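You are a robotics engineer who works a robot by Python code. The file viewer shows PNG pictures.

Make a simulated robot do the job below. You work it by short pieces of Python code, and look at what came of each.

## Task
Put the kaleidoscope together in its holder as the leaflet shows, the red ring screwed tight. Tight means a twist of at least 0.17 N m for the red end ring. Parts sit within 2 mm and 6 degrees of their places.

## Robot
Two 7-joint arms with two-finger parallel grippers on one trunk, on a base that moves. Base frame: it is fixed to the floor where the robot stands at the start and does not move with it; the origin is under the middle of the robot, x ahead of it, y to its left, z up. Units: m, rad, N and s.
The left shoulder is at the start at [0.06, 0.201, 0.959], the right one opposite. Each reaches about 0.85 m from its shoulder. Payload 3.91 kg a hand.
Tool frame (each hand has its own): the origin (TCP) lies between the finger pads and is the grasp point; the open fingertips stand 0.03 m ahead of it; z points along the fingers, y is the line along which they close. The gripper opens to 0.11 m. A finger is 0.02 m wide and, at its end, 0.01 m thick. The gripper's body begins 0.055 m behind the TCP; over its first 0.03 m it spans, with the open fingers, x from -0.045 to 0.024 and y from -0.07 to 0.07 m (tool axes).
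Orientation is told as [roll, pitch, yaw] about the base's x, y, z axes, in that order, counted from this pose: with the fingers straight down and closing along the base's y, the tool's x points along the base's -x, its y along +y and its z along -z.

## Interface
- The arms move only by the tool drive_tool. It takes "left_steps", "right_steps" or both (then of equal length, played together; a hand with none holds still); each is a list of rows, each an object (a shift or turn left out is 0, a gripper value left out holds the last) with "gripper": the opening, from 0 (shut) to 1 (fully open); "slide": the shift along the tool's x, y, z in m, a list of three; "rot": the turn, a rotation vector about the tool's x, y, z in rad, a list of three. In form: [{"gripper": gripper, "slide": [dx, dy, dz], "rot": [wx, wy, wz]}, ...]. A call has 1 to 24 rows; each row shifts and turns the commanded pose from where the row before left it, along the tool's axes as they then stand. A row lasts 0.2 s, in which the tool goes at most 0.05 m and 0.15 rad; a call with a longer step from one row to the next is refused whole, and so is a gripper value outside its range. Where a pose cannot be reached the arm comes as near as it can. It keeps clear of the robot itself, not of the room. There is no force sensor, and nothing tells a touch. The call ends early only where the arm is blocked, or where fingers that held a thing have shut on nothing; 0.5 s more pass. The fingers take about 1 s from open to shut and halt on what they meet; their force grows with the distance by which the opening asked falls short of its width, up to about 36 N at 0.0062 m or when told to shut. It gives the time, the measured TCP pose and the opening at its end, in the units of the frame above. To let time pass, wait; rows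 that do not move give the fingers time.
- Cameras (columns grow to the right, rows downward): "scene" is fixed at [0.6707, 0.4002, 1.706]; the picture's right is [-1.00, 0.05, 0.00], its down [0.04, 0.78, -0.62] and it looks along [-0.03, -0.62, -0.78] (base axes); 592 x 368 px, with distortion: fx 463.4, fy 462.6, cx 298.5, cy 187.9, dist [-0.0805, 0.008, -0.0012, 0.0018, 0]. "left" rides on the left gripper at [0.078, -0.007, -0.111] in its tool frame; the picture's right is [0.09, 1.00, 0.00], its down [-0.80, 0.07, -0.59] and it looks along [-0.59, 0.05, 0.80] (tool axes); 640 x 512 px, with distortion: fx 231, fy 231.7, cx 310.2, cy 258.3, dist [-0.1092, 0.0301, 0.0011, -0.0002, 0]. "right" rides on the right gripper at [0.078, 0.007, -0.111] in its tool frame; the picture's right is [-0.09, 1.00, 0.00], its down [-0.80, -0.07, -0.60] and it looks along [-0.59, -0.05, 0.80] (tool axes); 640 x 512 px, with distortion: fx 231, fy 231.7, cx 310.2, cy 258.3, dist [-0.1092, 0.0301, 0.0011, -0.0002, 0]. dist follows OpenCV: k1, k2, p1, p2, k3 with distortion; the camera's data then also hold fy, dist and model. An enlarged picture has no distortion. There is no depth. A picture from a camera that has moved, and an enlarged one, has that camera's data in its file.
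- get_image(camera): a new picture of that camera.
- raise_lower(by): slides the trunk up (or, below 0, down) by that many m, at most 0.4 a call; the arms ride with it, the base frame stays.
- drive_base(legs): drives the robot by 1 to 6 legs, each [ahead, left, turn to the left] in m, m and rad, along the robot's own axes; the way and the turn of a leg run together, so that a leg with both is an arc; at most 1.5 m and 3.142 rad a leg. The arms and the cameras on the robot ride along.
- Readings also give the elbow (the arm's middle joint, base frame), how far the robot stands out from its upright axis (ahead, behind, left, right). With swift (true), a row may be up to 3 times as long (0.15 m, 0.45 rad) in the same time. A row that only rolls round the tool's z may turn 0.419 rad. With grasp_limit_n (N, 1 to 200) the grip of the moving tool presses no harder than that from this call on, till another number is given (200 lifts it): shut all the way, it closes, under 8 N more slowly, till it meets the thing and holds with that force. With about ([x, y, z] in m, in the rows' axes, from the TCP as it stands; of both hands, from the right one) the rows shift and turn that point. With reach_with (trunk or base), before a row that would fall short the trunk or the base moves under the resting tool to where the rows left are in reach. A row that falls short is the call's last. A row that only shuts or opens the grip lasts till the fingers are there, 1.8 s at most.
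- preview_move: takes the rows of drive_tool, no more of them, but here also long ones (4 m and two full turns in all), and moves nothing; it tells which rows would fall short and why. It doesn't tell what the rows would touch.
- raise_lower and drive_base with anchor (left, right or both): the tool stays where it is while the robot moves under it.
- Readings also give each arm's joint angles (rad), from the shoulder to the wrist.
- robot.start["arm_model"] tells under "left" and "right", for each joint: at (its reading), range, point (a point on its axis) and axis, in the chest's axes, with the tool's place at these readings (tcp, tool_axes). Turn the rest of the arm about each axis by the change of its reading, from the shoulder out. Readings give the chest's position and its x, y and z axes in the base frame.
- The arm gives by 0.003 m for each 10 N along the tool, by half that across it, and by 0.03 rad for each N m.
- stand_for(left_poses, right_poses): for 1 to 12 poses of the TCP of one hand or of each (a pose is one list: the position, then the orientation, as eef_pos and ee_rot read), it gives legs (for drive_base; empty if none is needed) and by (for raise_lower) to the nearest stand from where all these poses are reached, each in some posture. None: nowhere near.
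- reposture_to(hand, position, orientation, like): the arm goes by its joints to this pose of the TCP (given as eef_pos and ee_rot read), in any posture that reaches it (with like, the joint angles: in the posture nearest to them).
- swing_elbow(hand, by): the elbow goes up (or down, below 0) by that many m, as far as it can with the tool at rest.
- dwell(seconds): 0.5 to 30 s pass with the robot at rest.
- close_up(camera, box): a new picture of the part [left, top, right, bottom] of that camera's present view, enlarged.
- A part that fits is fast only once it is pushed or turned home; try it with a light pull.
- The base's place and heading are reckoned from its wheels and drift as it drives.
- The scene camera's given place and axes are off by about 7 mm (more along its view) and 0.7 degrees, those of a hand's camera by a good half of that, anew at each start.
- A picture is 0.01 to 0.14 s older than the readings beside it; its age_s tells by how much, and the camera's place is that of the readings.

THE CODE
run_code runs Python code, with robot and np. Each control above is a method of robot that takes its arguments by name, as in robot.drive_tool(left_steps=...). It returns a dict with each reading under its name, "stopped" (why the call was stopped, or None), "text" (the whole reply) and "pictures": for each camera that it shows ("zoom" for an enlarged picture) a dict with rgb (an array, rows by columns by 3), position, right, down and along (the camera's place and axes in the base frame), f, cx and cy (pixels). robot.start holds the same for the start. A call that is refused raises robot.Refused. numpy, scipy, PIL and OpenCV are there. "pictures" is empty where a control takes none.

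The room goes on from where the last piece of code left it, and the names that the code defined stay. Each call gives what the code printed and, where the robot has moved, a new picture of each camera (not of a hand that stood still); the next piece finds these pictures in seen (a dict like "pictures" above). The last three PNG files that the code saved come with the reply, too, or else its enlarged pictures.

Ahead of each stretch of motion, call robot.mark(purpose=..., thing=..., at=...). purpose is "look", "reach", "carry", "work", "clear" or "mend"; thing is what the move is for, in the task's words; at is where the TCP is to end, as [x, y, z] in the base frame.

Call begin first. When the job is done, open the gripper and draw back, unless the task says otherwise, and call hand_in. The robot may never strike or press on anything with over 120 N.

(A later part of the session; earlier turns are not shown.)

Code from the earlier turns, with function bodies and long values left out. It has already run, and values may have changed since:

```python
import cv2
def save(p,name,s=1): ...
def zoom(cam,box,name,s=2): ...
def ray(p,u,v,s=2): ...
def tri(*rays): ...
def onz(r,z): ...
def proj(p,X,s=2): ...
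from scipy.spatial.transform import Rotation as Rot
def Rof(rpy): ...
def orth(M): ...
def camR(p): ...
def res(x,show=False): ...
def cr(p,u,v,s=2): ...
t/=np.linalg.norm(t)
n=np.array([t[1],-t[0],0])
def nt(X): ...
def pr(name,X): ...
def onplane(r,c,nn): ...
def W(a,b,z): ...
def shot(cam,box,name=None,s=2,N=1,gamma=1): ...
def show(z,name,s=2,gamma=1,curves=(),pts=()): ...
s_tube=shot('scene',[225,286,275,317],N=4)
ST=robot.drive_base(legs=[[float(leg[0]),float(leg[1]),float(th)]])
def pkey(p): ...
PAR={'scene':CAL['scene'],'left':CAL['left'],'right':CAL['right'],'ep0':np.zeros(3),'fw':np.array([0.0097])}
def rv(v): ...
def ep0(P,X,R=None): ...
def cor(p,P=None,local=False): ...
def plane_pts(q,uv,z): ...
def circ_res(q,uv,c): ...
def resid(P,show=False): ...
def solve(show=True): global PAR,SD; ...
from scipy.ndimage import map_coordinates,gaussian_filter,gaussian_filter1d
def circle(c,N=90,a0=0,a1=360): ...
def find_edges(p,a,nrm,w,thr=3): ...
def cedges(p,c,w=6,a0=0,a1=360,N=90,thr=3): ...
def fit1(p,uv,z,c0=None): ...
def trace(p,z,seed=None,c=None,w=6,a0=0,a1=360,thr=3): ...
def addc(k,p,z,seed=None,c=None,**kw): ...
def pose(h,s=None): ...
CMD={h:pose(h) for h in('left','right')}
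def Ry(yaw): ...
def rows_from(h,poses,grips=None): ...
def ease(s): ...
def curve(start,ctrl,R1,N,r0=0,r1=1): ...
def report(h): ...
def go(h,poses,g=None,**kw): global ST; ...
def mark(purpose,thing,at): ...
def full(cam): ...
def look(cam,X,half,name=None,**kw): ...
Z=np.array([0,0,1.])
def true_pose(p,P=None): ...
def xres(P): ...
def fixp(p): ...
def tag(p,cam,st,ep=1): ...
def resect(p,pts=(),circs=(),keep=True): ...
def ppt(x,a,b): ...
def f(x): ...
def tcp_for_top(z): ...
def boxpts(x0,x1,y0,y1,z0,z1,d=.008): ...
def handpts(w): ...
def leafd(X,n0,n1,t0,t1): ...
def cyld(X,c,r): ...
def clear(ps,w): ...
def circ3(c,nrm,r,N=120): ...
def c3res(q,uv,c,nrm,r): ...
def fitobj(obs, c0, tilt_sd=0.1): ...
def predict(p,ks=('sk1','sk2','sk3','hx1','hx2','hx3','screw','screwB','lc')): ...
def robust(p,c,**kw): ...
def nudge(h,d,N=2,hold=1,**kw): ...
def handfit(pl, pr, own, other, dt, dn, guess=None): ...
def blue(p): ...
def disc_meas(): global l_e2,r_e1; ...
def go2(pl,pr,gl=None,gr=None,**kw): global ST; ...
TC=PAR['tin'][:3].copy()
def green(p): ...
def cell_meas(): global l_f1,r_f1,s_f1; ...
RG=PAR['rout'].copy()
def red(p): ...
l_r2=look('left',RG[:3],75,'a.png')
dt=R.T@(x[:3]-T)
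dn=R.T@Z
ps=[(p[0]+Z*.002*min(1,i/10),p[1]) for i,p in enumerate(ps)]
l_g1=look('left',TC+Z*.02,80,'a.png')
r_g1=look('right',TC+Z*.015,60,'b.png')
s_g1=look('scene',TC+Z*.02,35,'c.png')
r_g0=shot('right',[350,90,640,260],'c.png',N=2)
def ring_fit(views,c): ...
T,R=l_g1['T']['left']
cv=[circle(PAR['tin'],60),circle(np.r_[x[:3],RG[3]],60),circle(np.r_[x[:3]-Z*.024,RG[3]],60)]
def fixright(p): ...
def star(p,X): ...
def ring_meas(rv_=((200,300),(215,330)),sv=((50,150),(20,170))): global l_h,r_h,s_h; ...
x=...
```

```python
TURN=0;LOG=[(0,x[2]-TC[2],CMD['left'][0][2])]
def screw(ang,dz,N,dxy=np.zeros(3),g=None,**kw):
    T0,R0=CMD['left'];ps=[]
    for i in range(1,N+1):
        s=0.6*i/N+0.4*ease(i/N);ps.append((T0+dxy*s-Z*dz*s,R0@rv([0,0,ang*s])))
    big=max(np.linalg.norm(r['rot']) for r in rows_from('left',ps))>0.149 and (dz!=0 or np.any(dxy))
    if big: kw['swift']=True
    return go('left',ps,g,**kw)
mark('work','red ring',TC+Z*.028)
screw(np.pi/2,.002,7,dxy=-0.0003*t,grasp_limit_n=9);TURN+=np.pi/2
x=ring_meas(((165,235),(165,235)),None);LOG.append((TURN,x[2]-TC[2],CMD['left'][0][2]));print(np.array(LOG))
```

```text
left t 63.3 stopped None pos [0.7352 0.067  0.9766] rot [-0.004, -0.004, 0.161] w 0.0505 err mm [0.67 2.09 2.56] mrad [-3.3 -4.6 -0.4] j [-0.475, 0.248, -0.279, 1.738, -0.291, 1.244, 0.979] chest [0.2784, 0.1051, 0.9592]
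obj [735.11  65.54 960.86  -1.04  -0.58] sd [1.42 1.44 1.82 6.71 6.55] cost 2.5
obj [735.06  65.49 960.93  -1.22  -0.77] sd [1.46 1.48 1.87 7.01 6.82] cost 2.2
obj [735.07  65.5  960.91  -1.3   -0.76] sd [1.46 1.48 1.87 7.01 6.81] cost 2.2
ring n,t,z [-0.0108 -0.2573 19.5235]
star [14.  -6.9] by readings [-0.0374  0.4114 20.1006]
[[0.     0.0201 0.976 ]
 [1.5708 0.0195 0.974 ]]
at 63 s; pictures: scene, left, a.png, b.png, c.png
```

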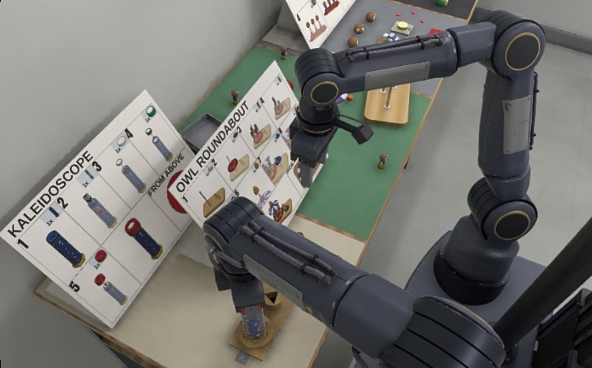

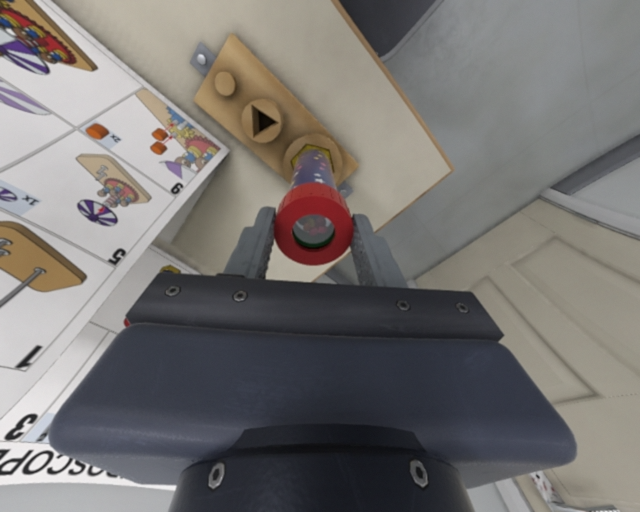

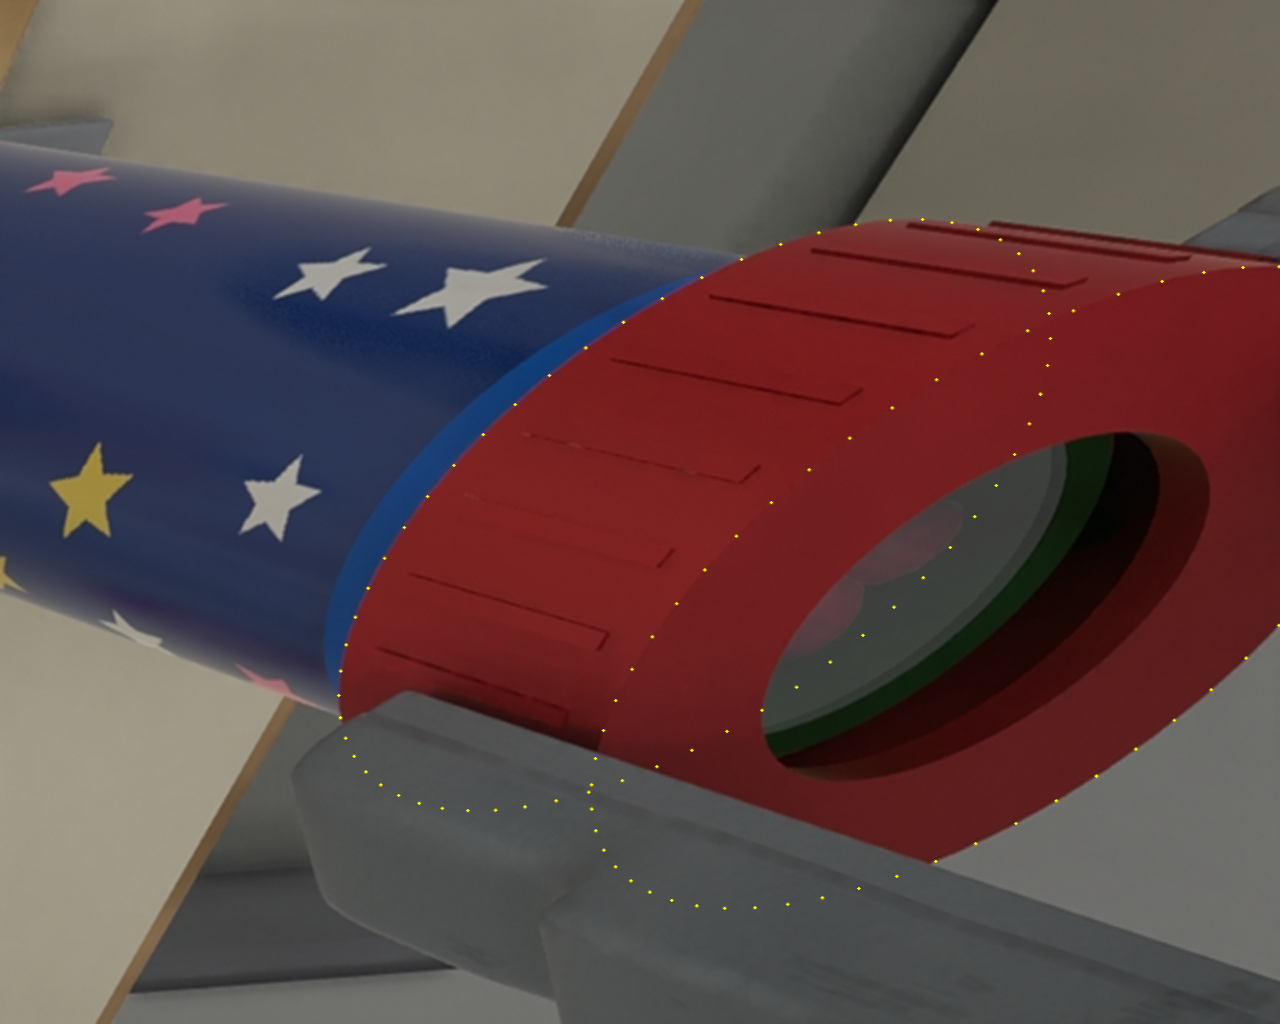

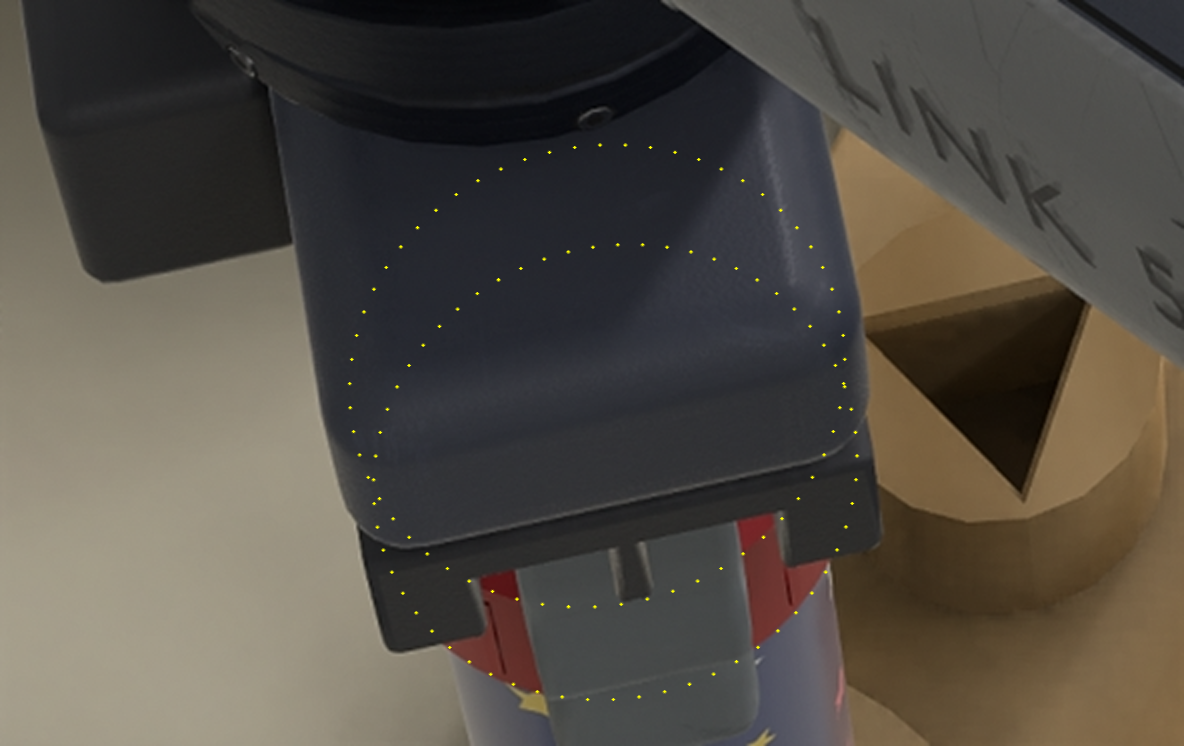

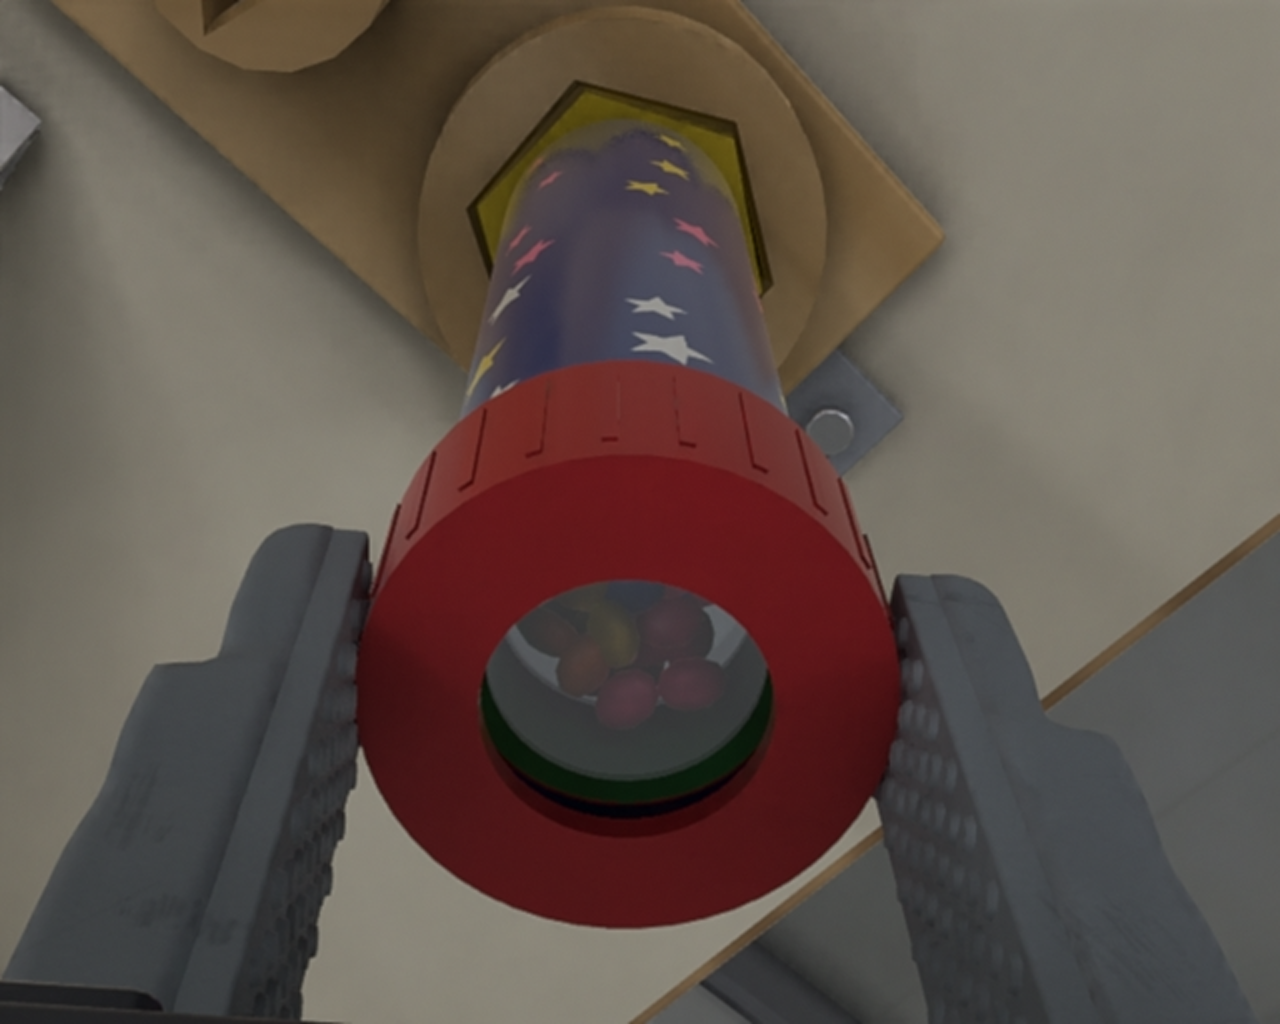

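```python
screw(3.65,.0014,12);TURN+=3.65
x=ring_meas(((150,200),(150,200)),None);LOG.append((TURN,x[2]-TC[2],CMD['left'][0][2]));print(np.array(LOG))
```

```text
left t 66.0 stopped None pos [0.7343 0.0662 0.9745] rot [0.005, 0.009, 2.794] w 0.0505 err mm [-0.23  1.29  1.86] mrad [-7.8 -6.8 -0.6] j [-0.077, 0.241, 0.192, 1.745, -0.401, 1.269, -2.573] chest [0.2784, 0.105, 0.9592]
obj [755.6   91.44 932.44 -30.64 -37.31] sd [0.87 1.02 1.11 5.48 3.28] cost 98.1
obj [750.49  85.88 939.06  -4.4  -56.98] sd [1.53 1.72 1.94 6.25 5.35] cost 60.7
obj [745.23  79.64 945.99   0.58 -38.73] sd [1.37 1.54 1.74 8.63 5.46] cost 40.0
ring n,t,z [ 2.0948 17.0344  4.6013]
star [ 19.2 -10. ] by readings [-1.2014  0.2563 17.8421]
[[0.     0.0201 0.976 ]
 [1.5708 0.0195 0.974 ]
 [5.2208 0.0046 0.9726]]
at 66 s; pictures: scene, left, a.png, b.png, c.png
```

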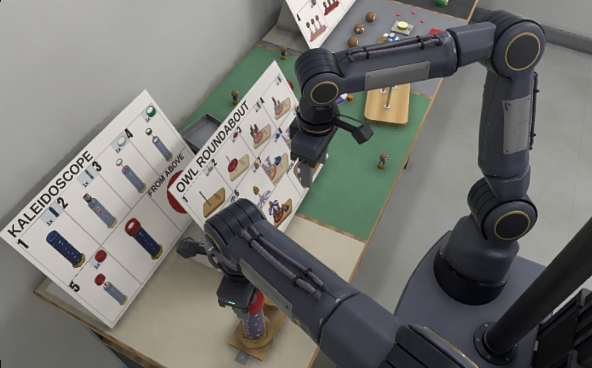

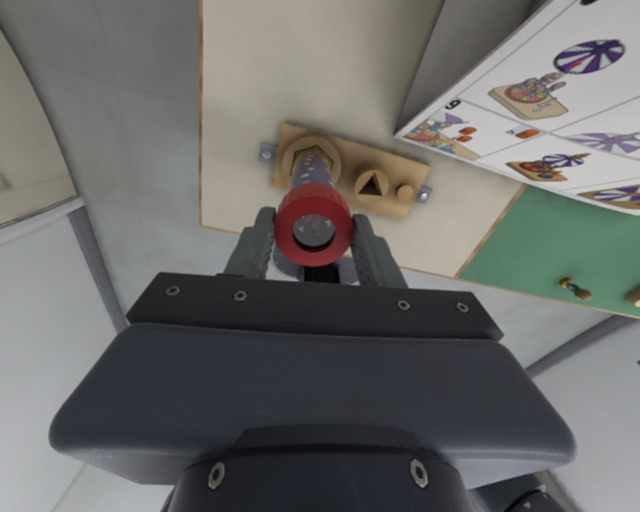

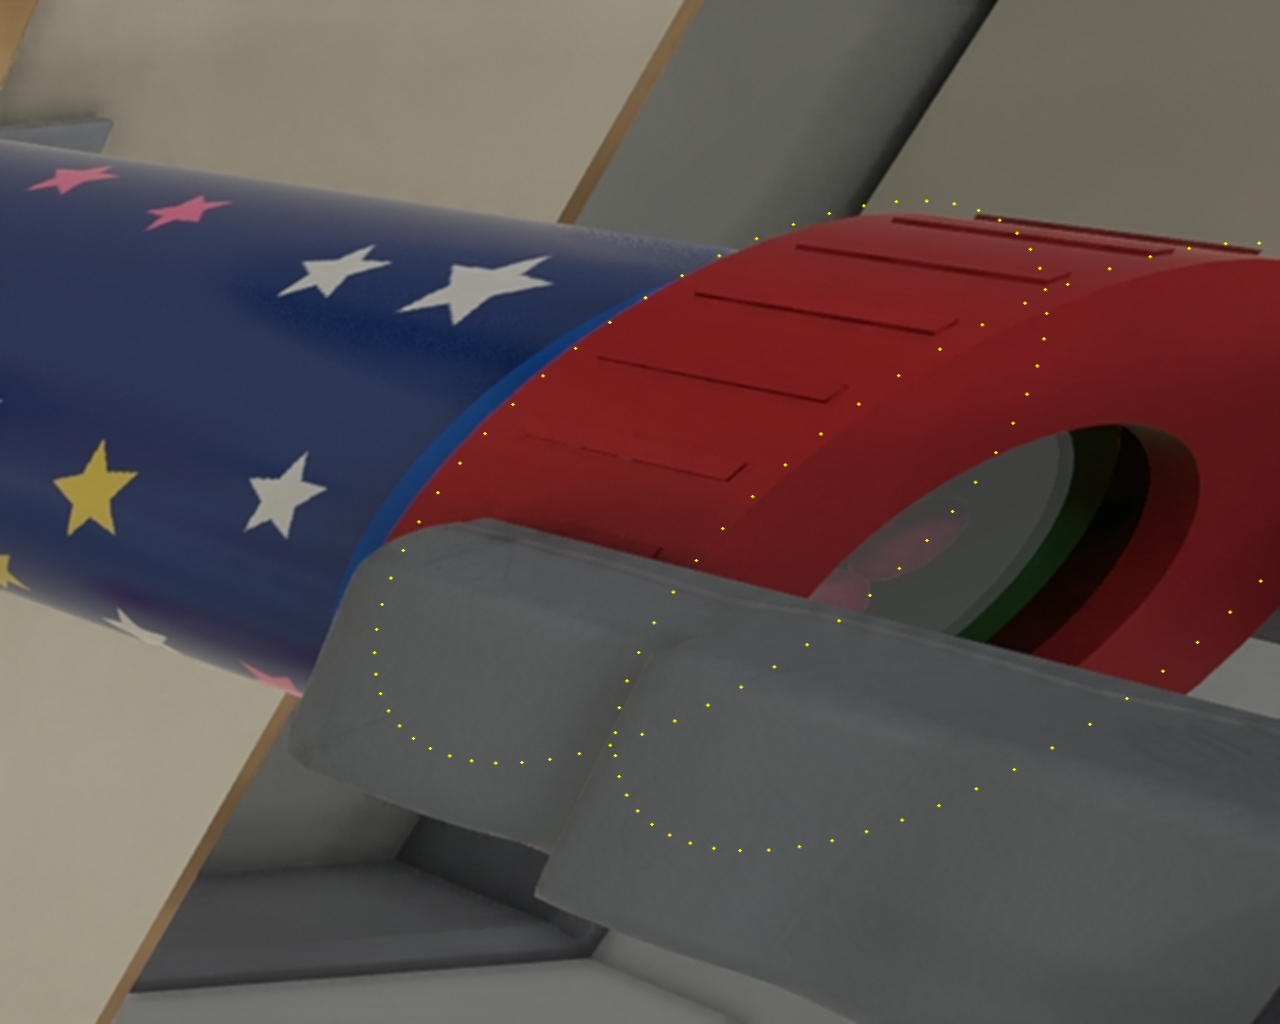

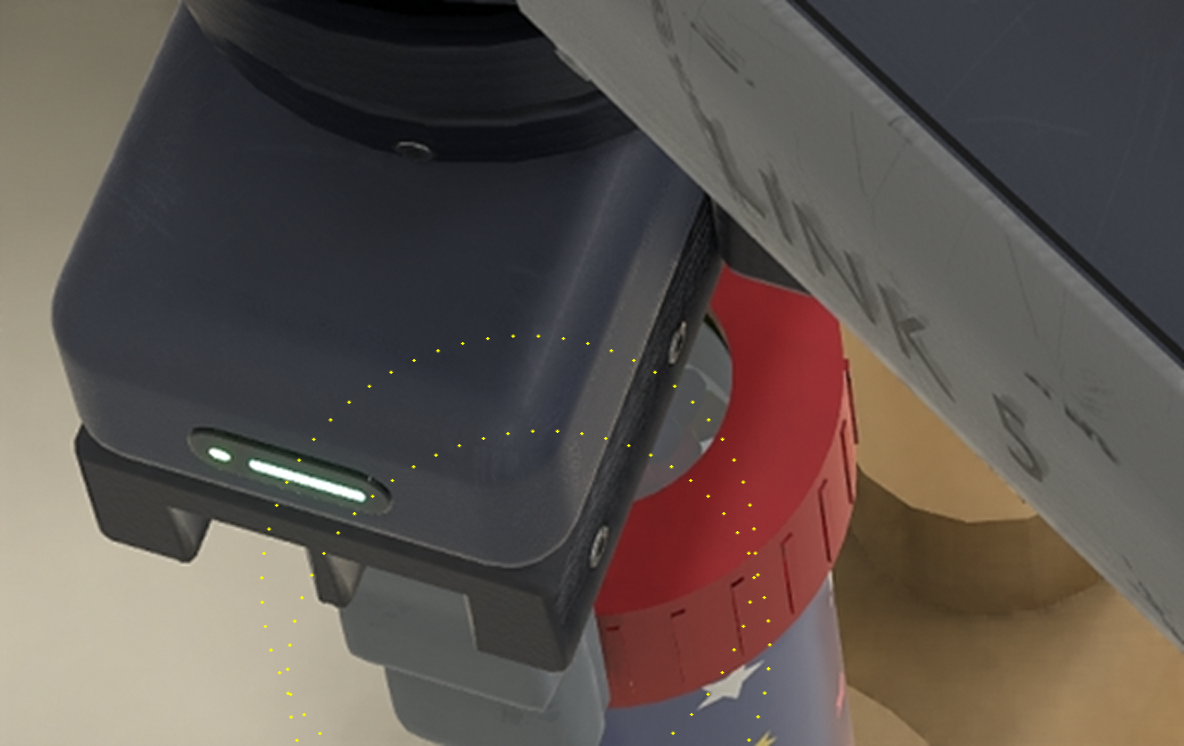

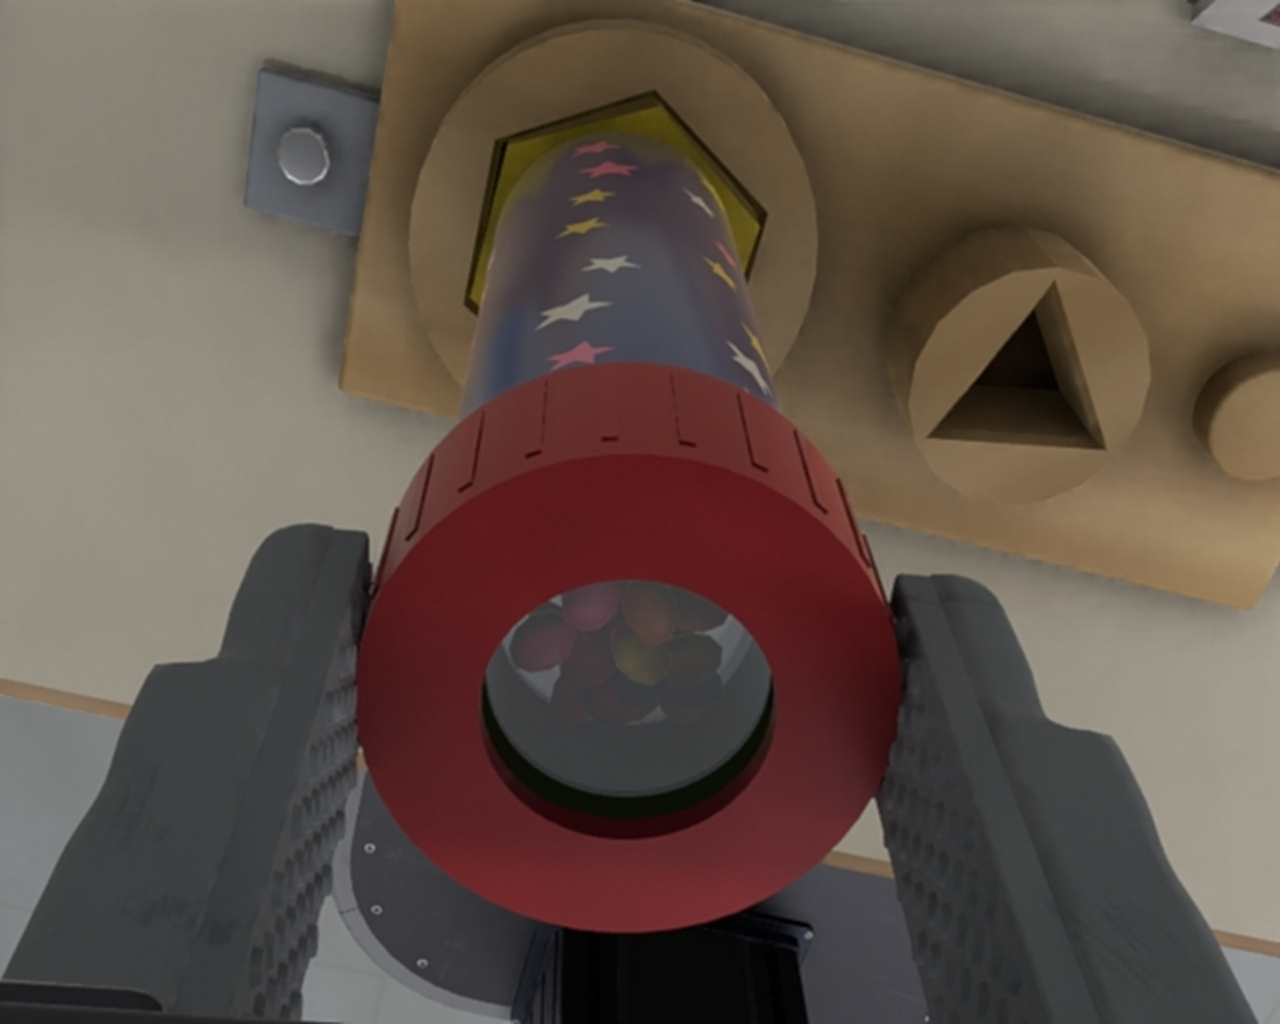

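```python
x=ring_meas(((172,215),(150,195)),((105,150),(105,185)));LOG[-1]=(TURN,x[2]-TC[2],CMD['left'][0][2]);print(np.array(LOG))
l_h0=l_h
# top plate thickness from the hole's wall in the earlier hand picture
c,uv=trace(l_r2,RG[2]+.0006,[(461,515),(645,365),(826,520),(640,679)])
for d in(.002,.003,.004,.005): print(d,np.linalg.norm((onz(cr(l_r2,640,658),c[2]-d)-c[:3])[:2]))
```

```text
obj [ 733.92   66.11  960.23   38.26 -121.96] sd [0.03 0.03 0.04 2.7  1.88] cost 932.1
obj [734.49  65.82 960.34  -6.78  -2.95] sd [0.04 0.03 0.06 2.4  1.65] cost 268.4
obj [734.92  65.8  959.87  -4.25  -3.32] sd [0.04 0.03 0.06 2.66 1.98] cost 27.2
ring n,t,z [-0.2861 -0.0601 18.4858]
star [ 19.5 -10.1] by readings [-1.2014  0.2563 17.8421]
[[0.     0.0201 0.976 ]
 [1.5708 0.0195 0.974 ]
 [5.2208 0.0185 0.9726]]
left [870.58 -21.78 804.56  13.89] 84 0.7
0.002 0.013121593190564426
0.003 0.013802359060239532
0.004 0.014483151899202289
0.005 0.015163968075059988
at 66 s; pictures: a.png, b.png, c.png
```

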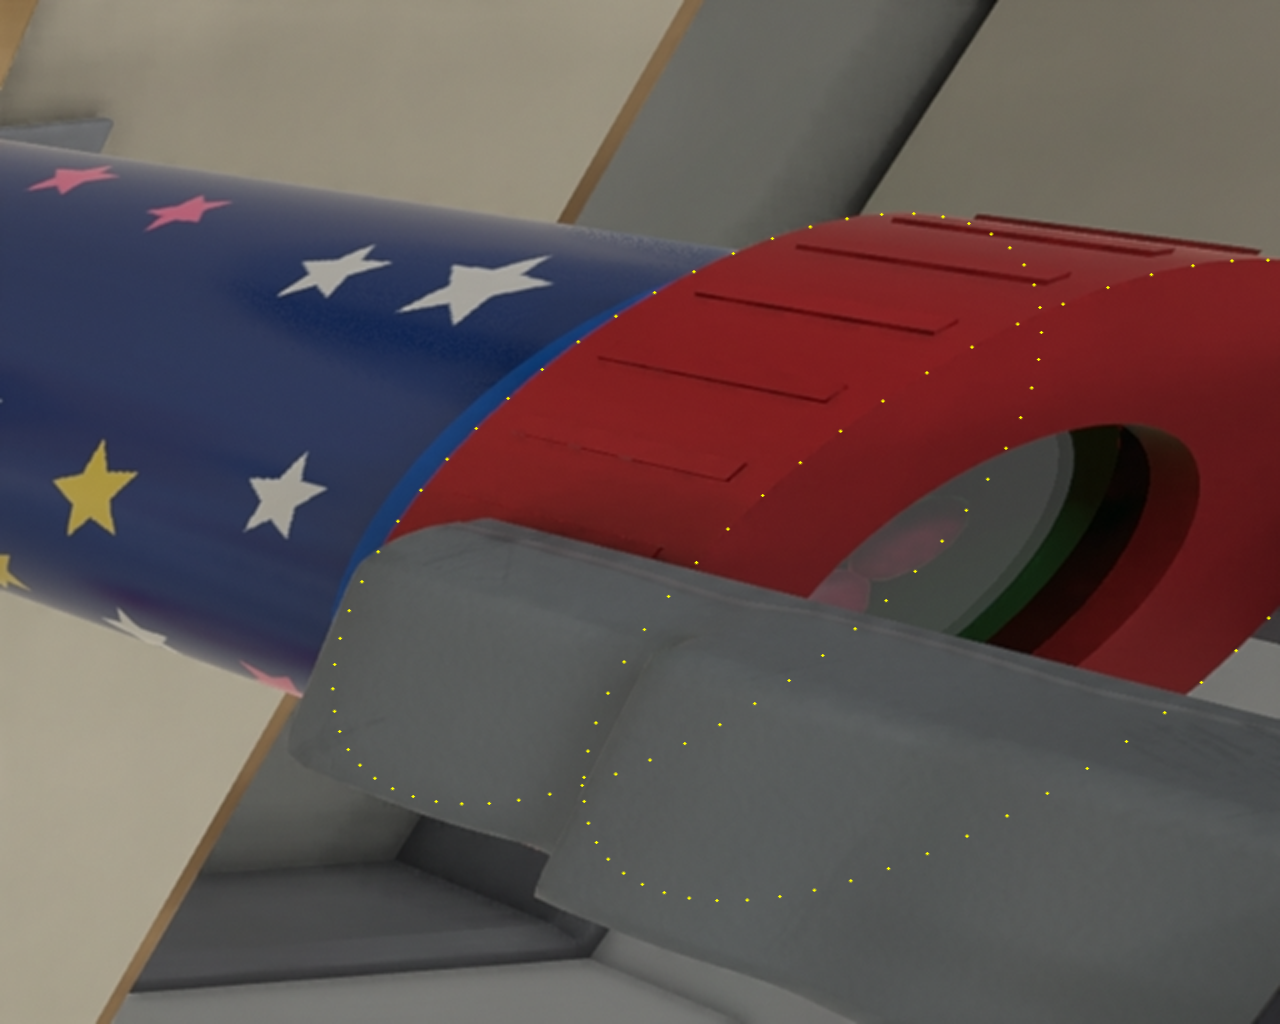

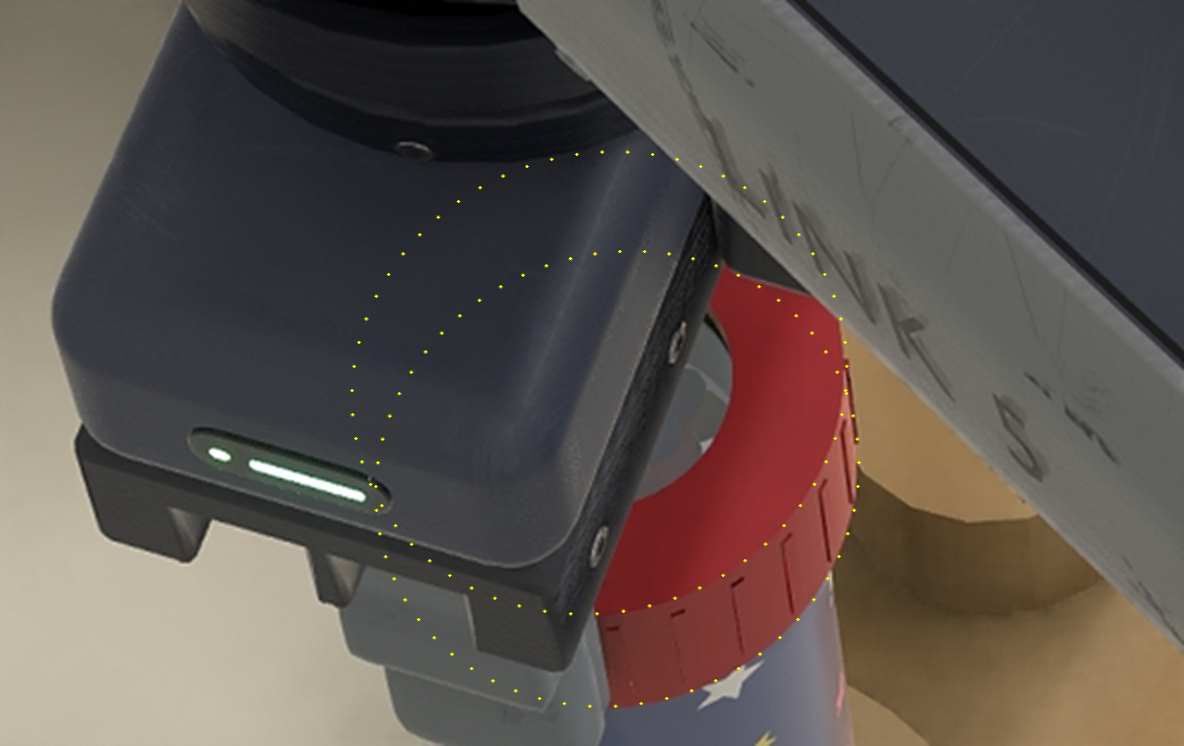

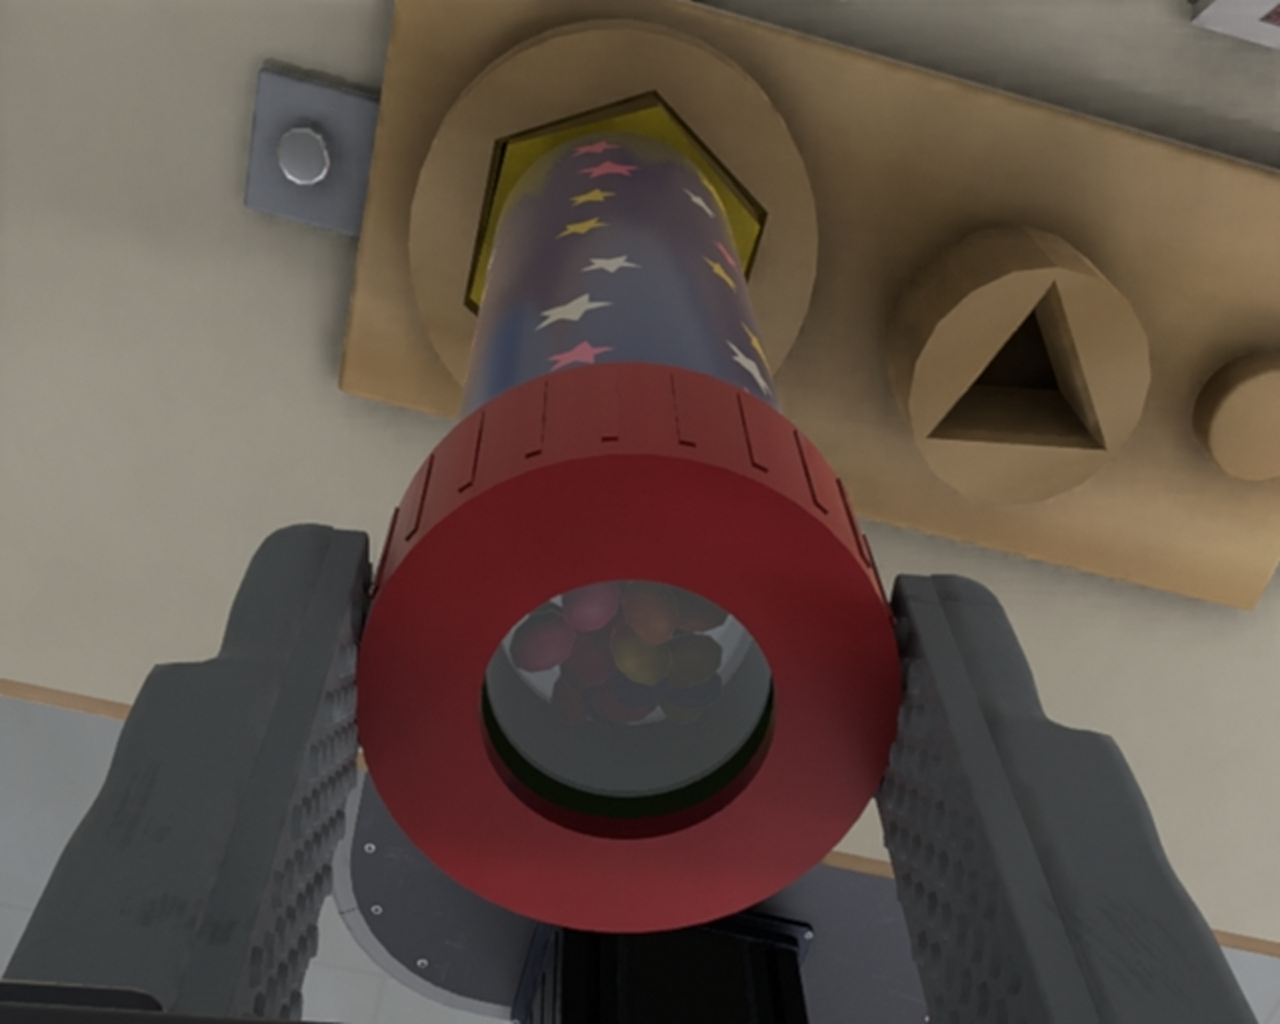

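```python
def rewind(ang):
    T0,R0=CMD['left'];N=int(np.ceil(ang/.415))
    ps=[(T0,R0)]+[(T0,R0@rv([0,0,-ang*i/N])) for i in range(1,N+1)];ps+=ps[-1:]
    rows=[{'gripper':0.56}]+[{'rot':[0,0,-ang/N]} for _ in range(N)]+[{'gripper':0.0}]
    global ST
    ST=robot.drive_tool(left_steps=rows,grasp_limit_n=9);CMD['left']=ps[-1];report('left')
def ribs(name=None):
    p=shot('left',[265,170,365,250],name,N=3);return p
def ribshift(a,b):
    A=a['img'][:,:,0].astype('float32');B=b['img'][:,:,0].astype('float32')
    hp=lambda I:I-gaussian_filter1d(I,6,axis=1)
    A=hp(A);B=hp(B);tp=A[95:175,230:410];r=cv2.matchTemplate(B[85:185,190:450],tp,cv2.TM_CCOEFF_NORMED);_,m,_,loc=cv2.minMaxLoc(r)
    print('rib shift px',loc[0]-40,loc[1]-10,'match',round(m,2))
rewind(5.58);ra=ribs('a.png')
if ST['stopped'] is None and .048<ST['left_gripper_width']<.053:
    screw(5.85,.0022,17);TURN+=5.85;rb=ribs('b.png');ribshift(ra,rb)
    r_h=shot('right',[520,120,640,216],'c.png',N=2)
```

```text
left t 71.2 stopped None pos [0.734  0.0663 0.9725] rot [-0.004, 0.002, 2.094] w 0.0497 err mm [-0.53  1.39 -0.14] mrad [ 0.3 -4.5  2.6] j [-0.688, 0.274, -0.541, 1.747, -0.222, 1.216, 2.848] chest [0.2787, 0.1049, 0.9592]
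left t 75.0 stopped None pos [0.7346 0.0668 0.9706] rot [0.002, 0.002, 2.522] w 0.0497 err mm [0.07 1.89 0.16] mrad [-2.8 -0.5 -2.6] j [-0.028, 0.25, 0.246, 1.749, -0.415, 1.271, -2.831] chest [0.2788, 0.105, 0.9592]
rib shift px 1 1 match 0.62
at 75 s; pictures: scene, left, a.png, b.png, c.png
```

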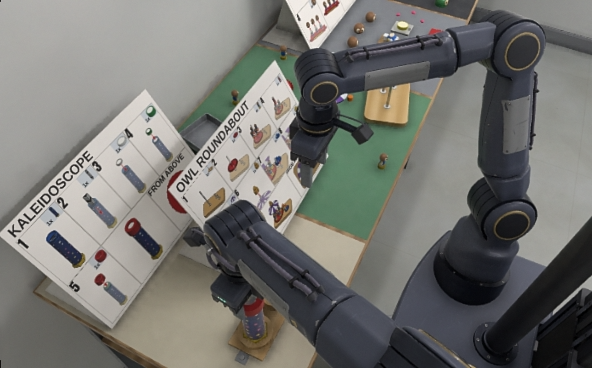

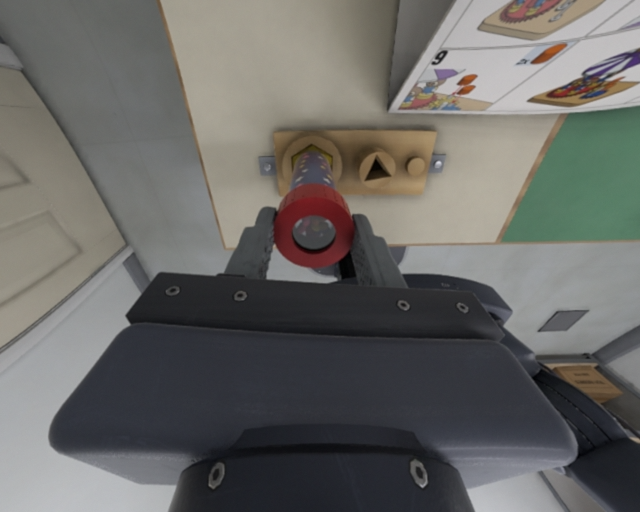

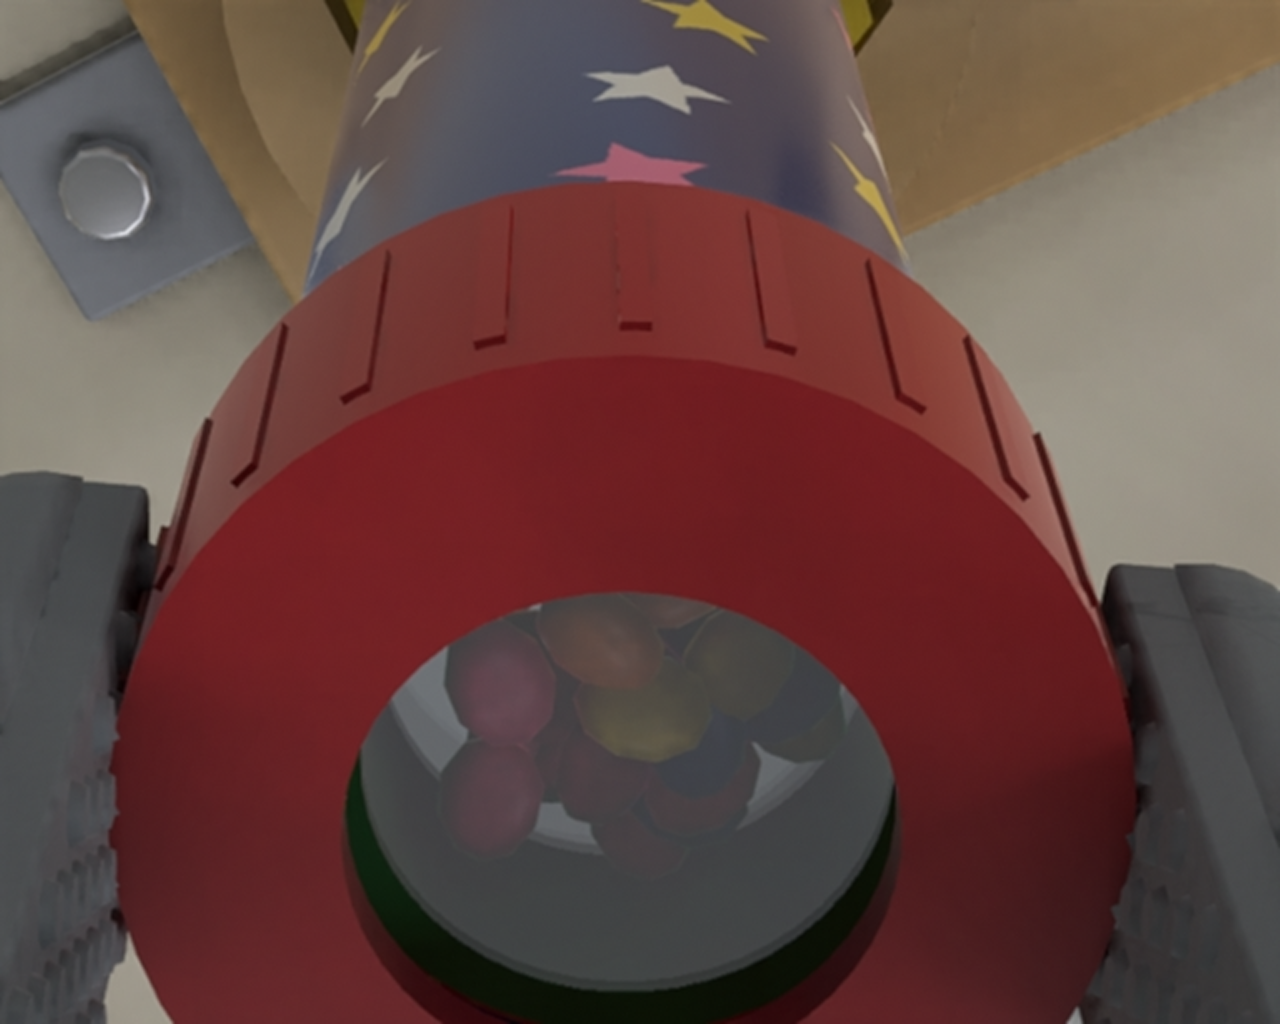

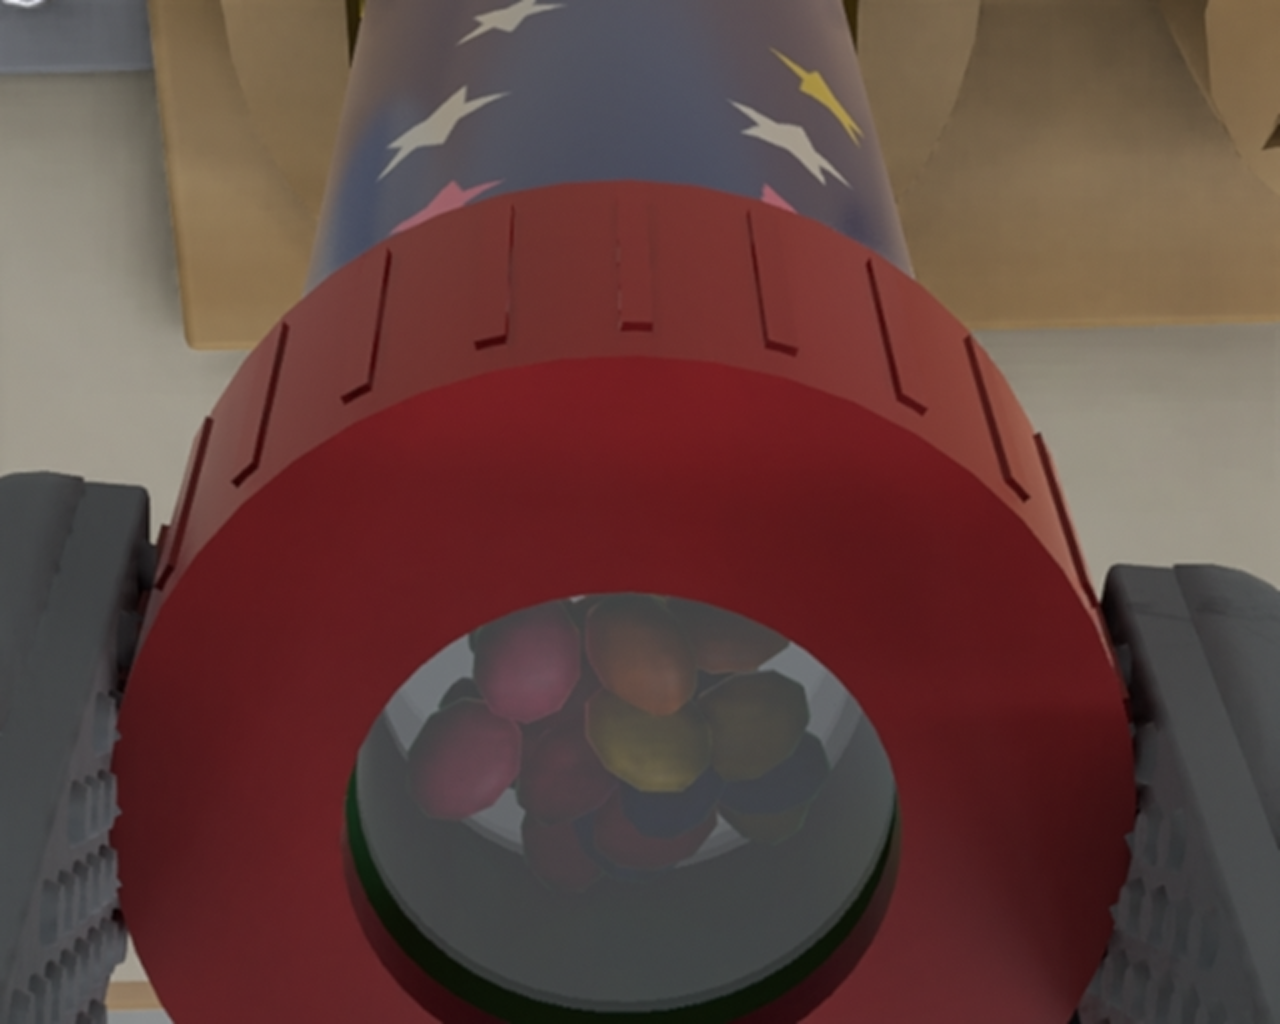

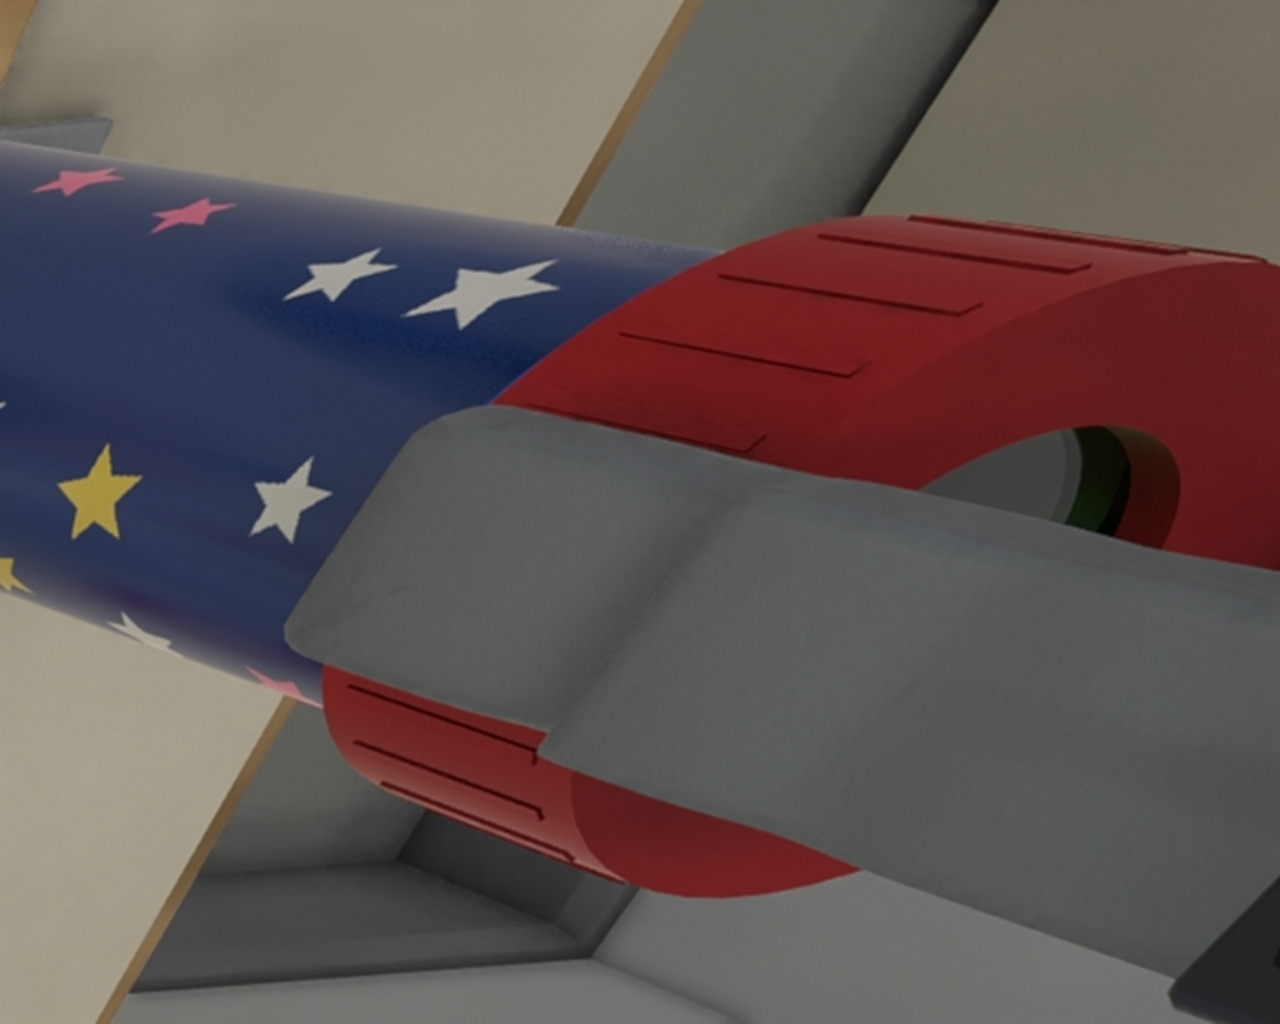

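```python
def ring_z(guess):
    global r_h,s_h
    r_h=fixright(shot('right',[520,120,640,216],N=3));s_h=look('scene',TC+Z*.02,35)
    c=np.r_[TC+Z*guess,0,0]
    for w in(9,6,4):
        obs=[]
        for p,d,a0,a1 in [(red(r_h),.024,172,202),(r_h,0,150,190),(red(s_h),.024,95,150),(s_h,0,95,170)]:
            cc=np.r_[c[:3]-Z*d,RG[3]];uv=cedges(p,cc,w,a0,a1,N=60,thr=2)
            if len(uv)<8: continue
            e=circ_res(cor(p),uv,cc);obs.append((p,uv[abs(e-np.median(e))<2.5],d,RG[3]))
        c=fitobj(obs,c,.003)
    print('ring n,t,z',nt(c[:3]-TC)*1000);return c
x=ring_z(.0166)
rewind(5.85);ra=ribs('a.png')
if ST['stopped'] is None and .048<ST['left_gripper_width']<.053:
    screw(5.85,.0021,17);TURN+=5.85;rb=ribs('b.png');ribshift(ra,rb)
    x=ring_z(.0148);show(r_h,'c.png',curves=[circle(np.r_[x[:3],RG[3]],60),circle(np.r_[x[:3]-Z*.024,RG[3]],60)])
```

```text
obj [735.57  65.74 958.34  -3.6    1.66] sd [0.05 0.03 0.06 1.74 1.34] cost 19.6
obj [735.52  65.75 958.4   -3.79   1.5 ] sd [0.04 0.03 0.06 1.75 1.38] cost 30.0
obj [735.53  65.75 958.4   -3.95   1.54] sd [0.04 0.03 0.06 1.76 1.38] cost 31.5
ring n,t,z [ 0.2695  0.1896 17.0081]
left t 80.6 stopped None pos [0.7344 0.0665 0.9701] rot [0.0, -0.003, 2.095] w 0.0493 err mm [-0.13  1.59 -0.34] mrad [2.6 1.5 3.6] j [-0.674, 0.278, -0.531, 1.747, -0.222, 1.216, 2.847] chest [0.2787, 0.1049, 0.9592]
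left t 84.5 stopped None pos [0.7345 0.0658 0.9687] rot [0.0, 0.0, 2.521] w 0.0493 err mm [-0.03  0.89  0.36] mrad [ 0.   0.  -3.6] j [-0.016, 0.253, 0.26, 1.752, -0.422, 1.267, -2.827] chest [0.2788, 0.1049, 0.9592]
rib shift px 0 0 match 0.79
obj [735.62  65.49 956.04  -1.95   1.71] sd [0.05 0.03 0.07 1.73 1.36] cost 32.6
obj [735.62  65.5  956.04  -2.22   1.32] sd [0.04 0.03 0.06 1.75 1.39] cost 37.3
obj [735.63  65.5  956.03  -2.25   1.3 ] sd [0.04 0.03 0.06 1.76 1.39] cost 37.9
ring n,t,z [ 0.4805  0.0127 14.6452]
at 84 s; pictures: scene, a.png, b.png, c.png
```

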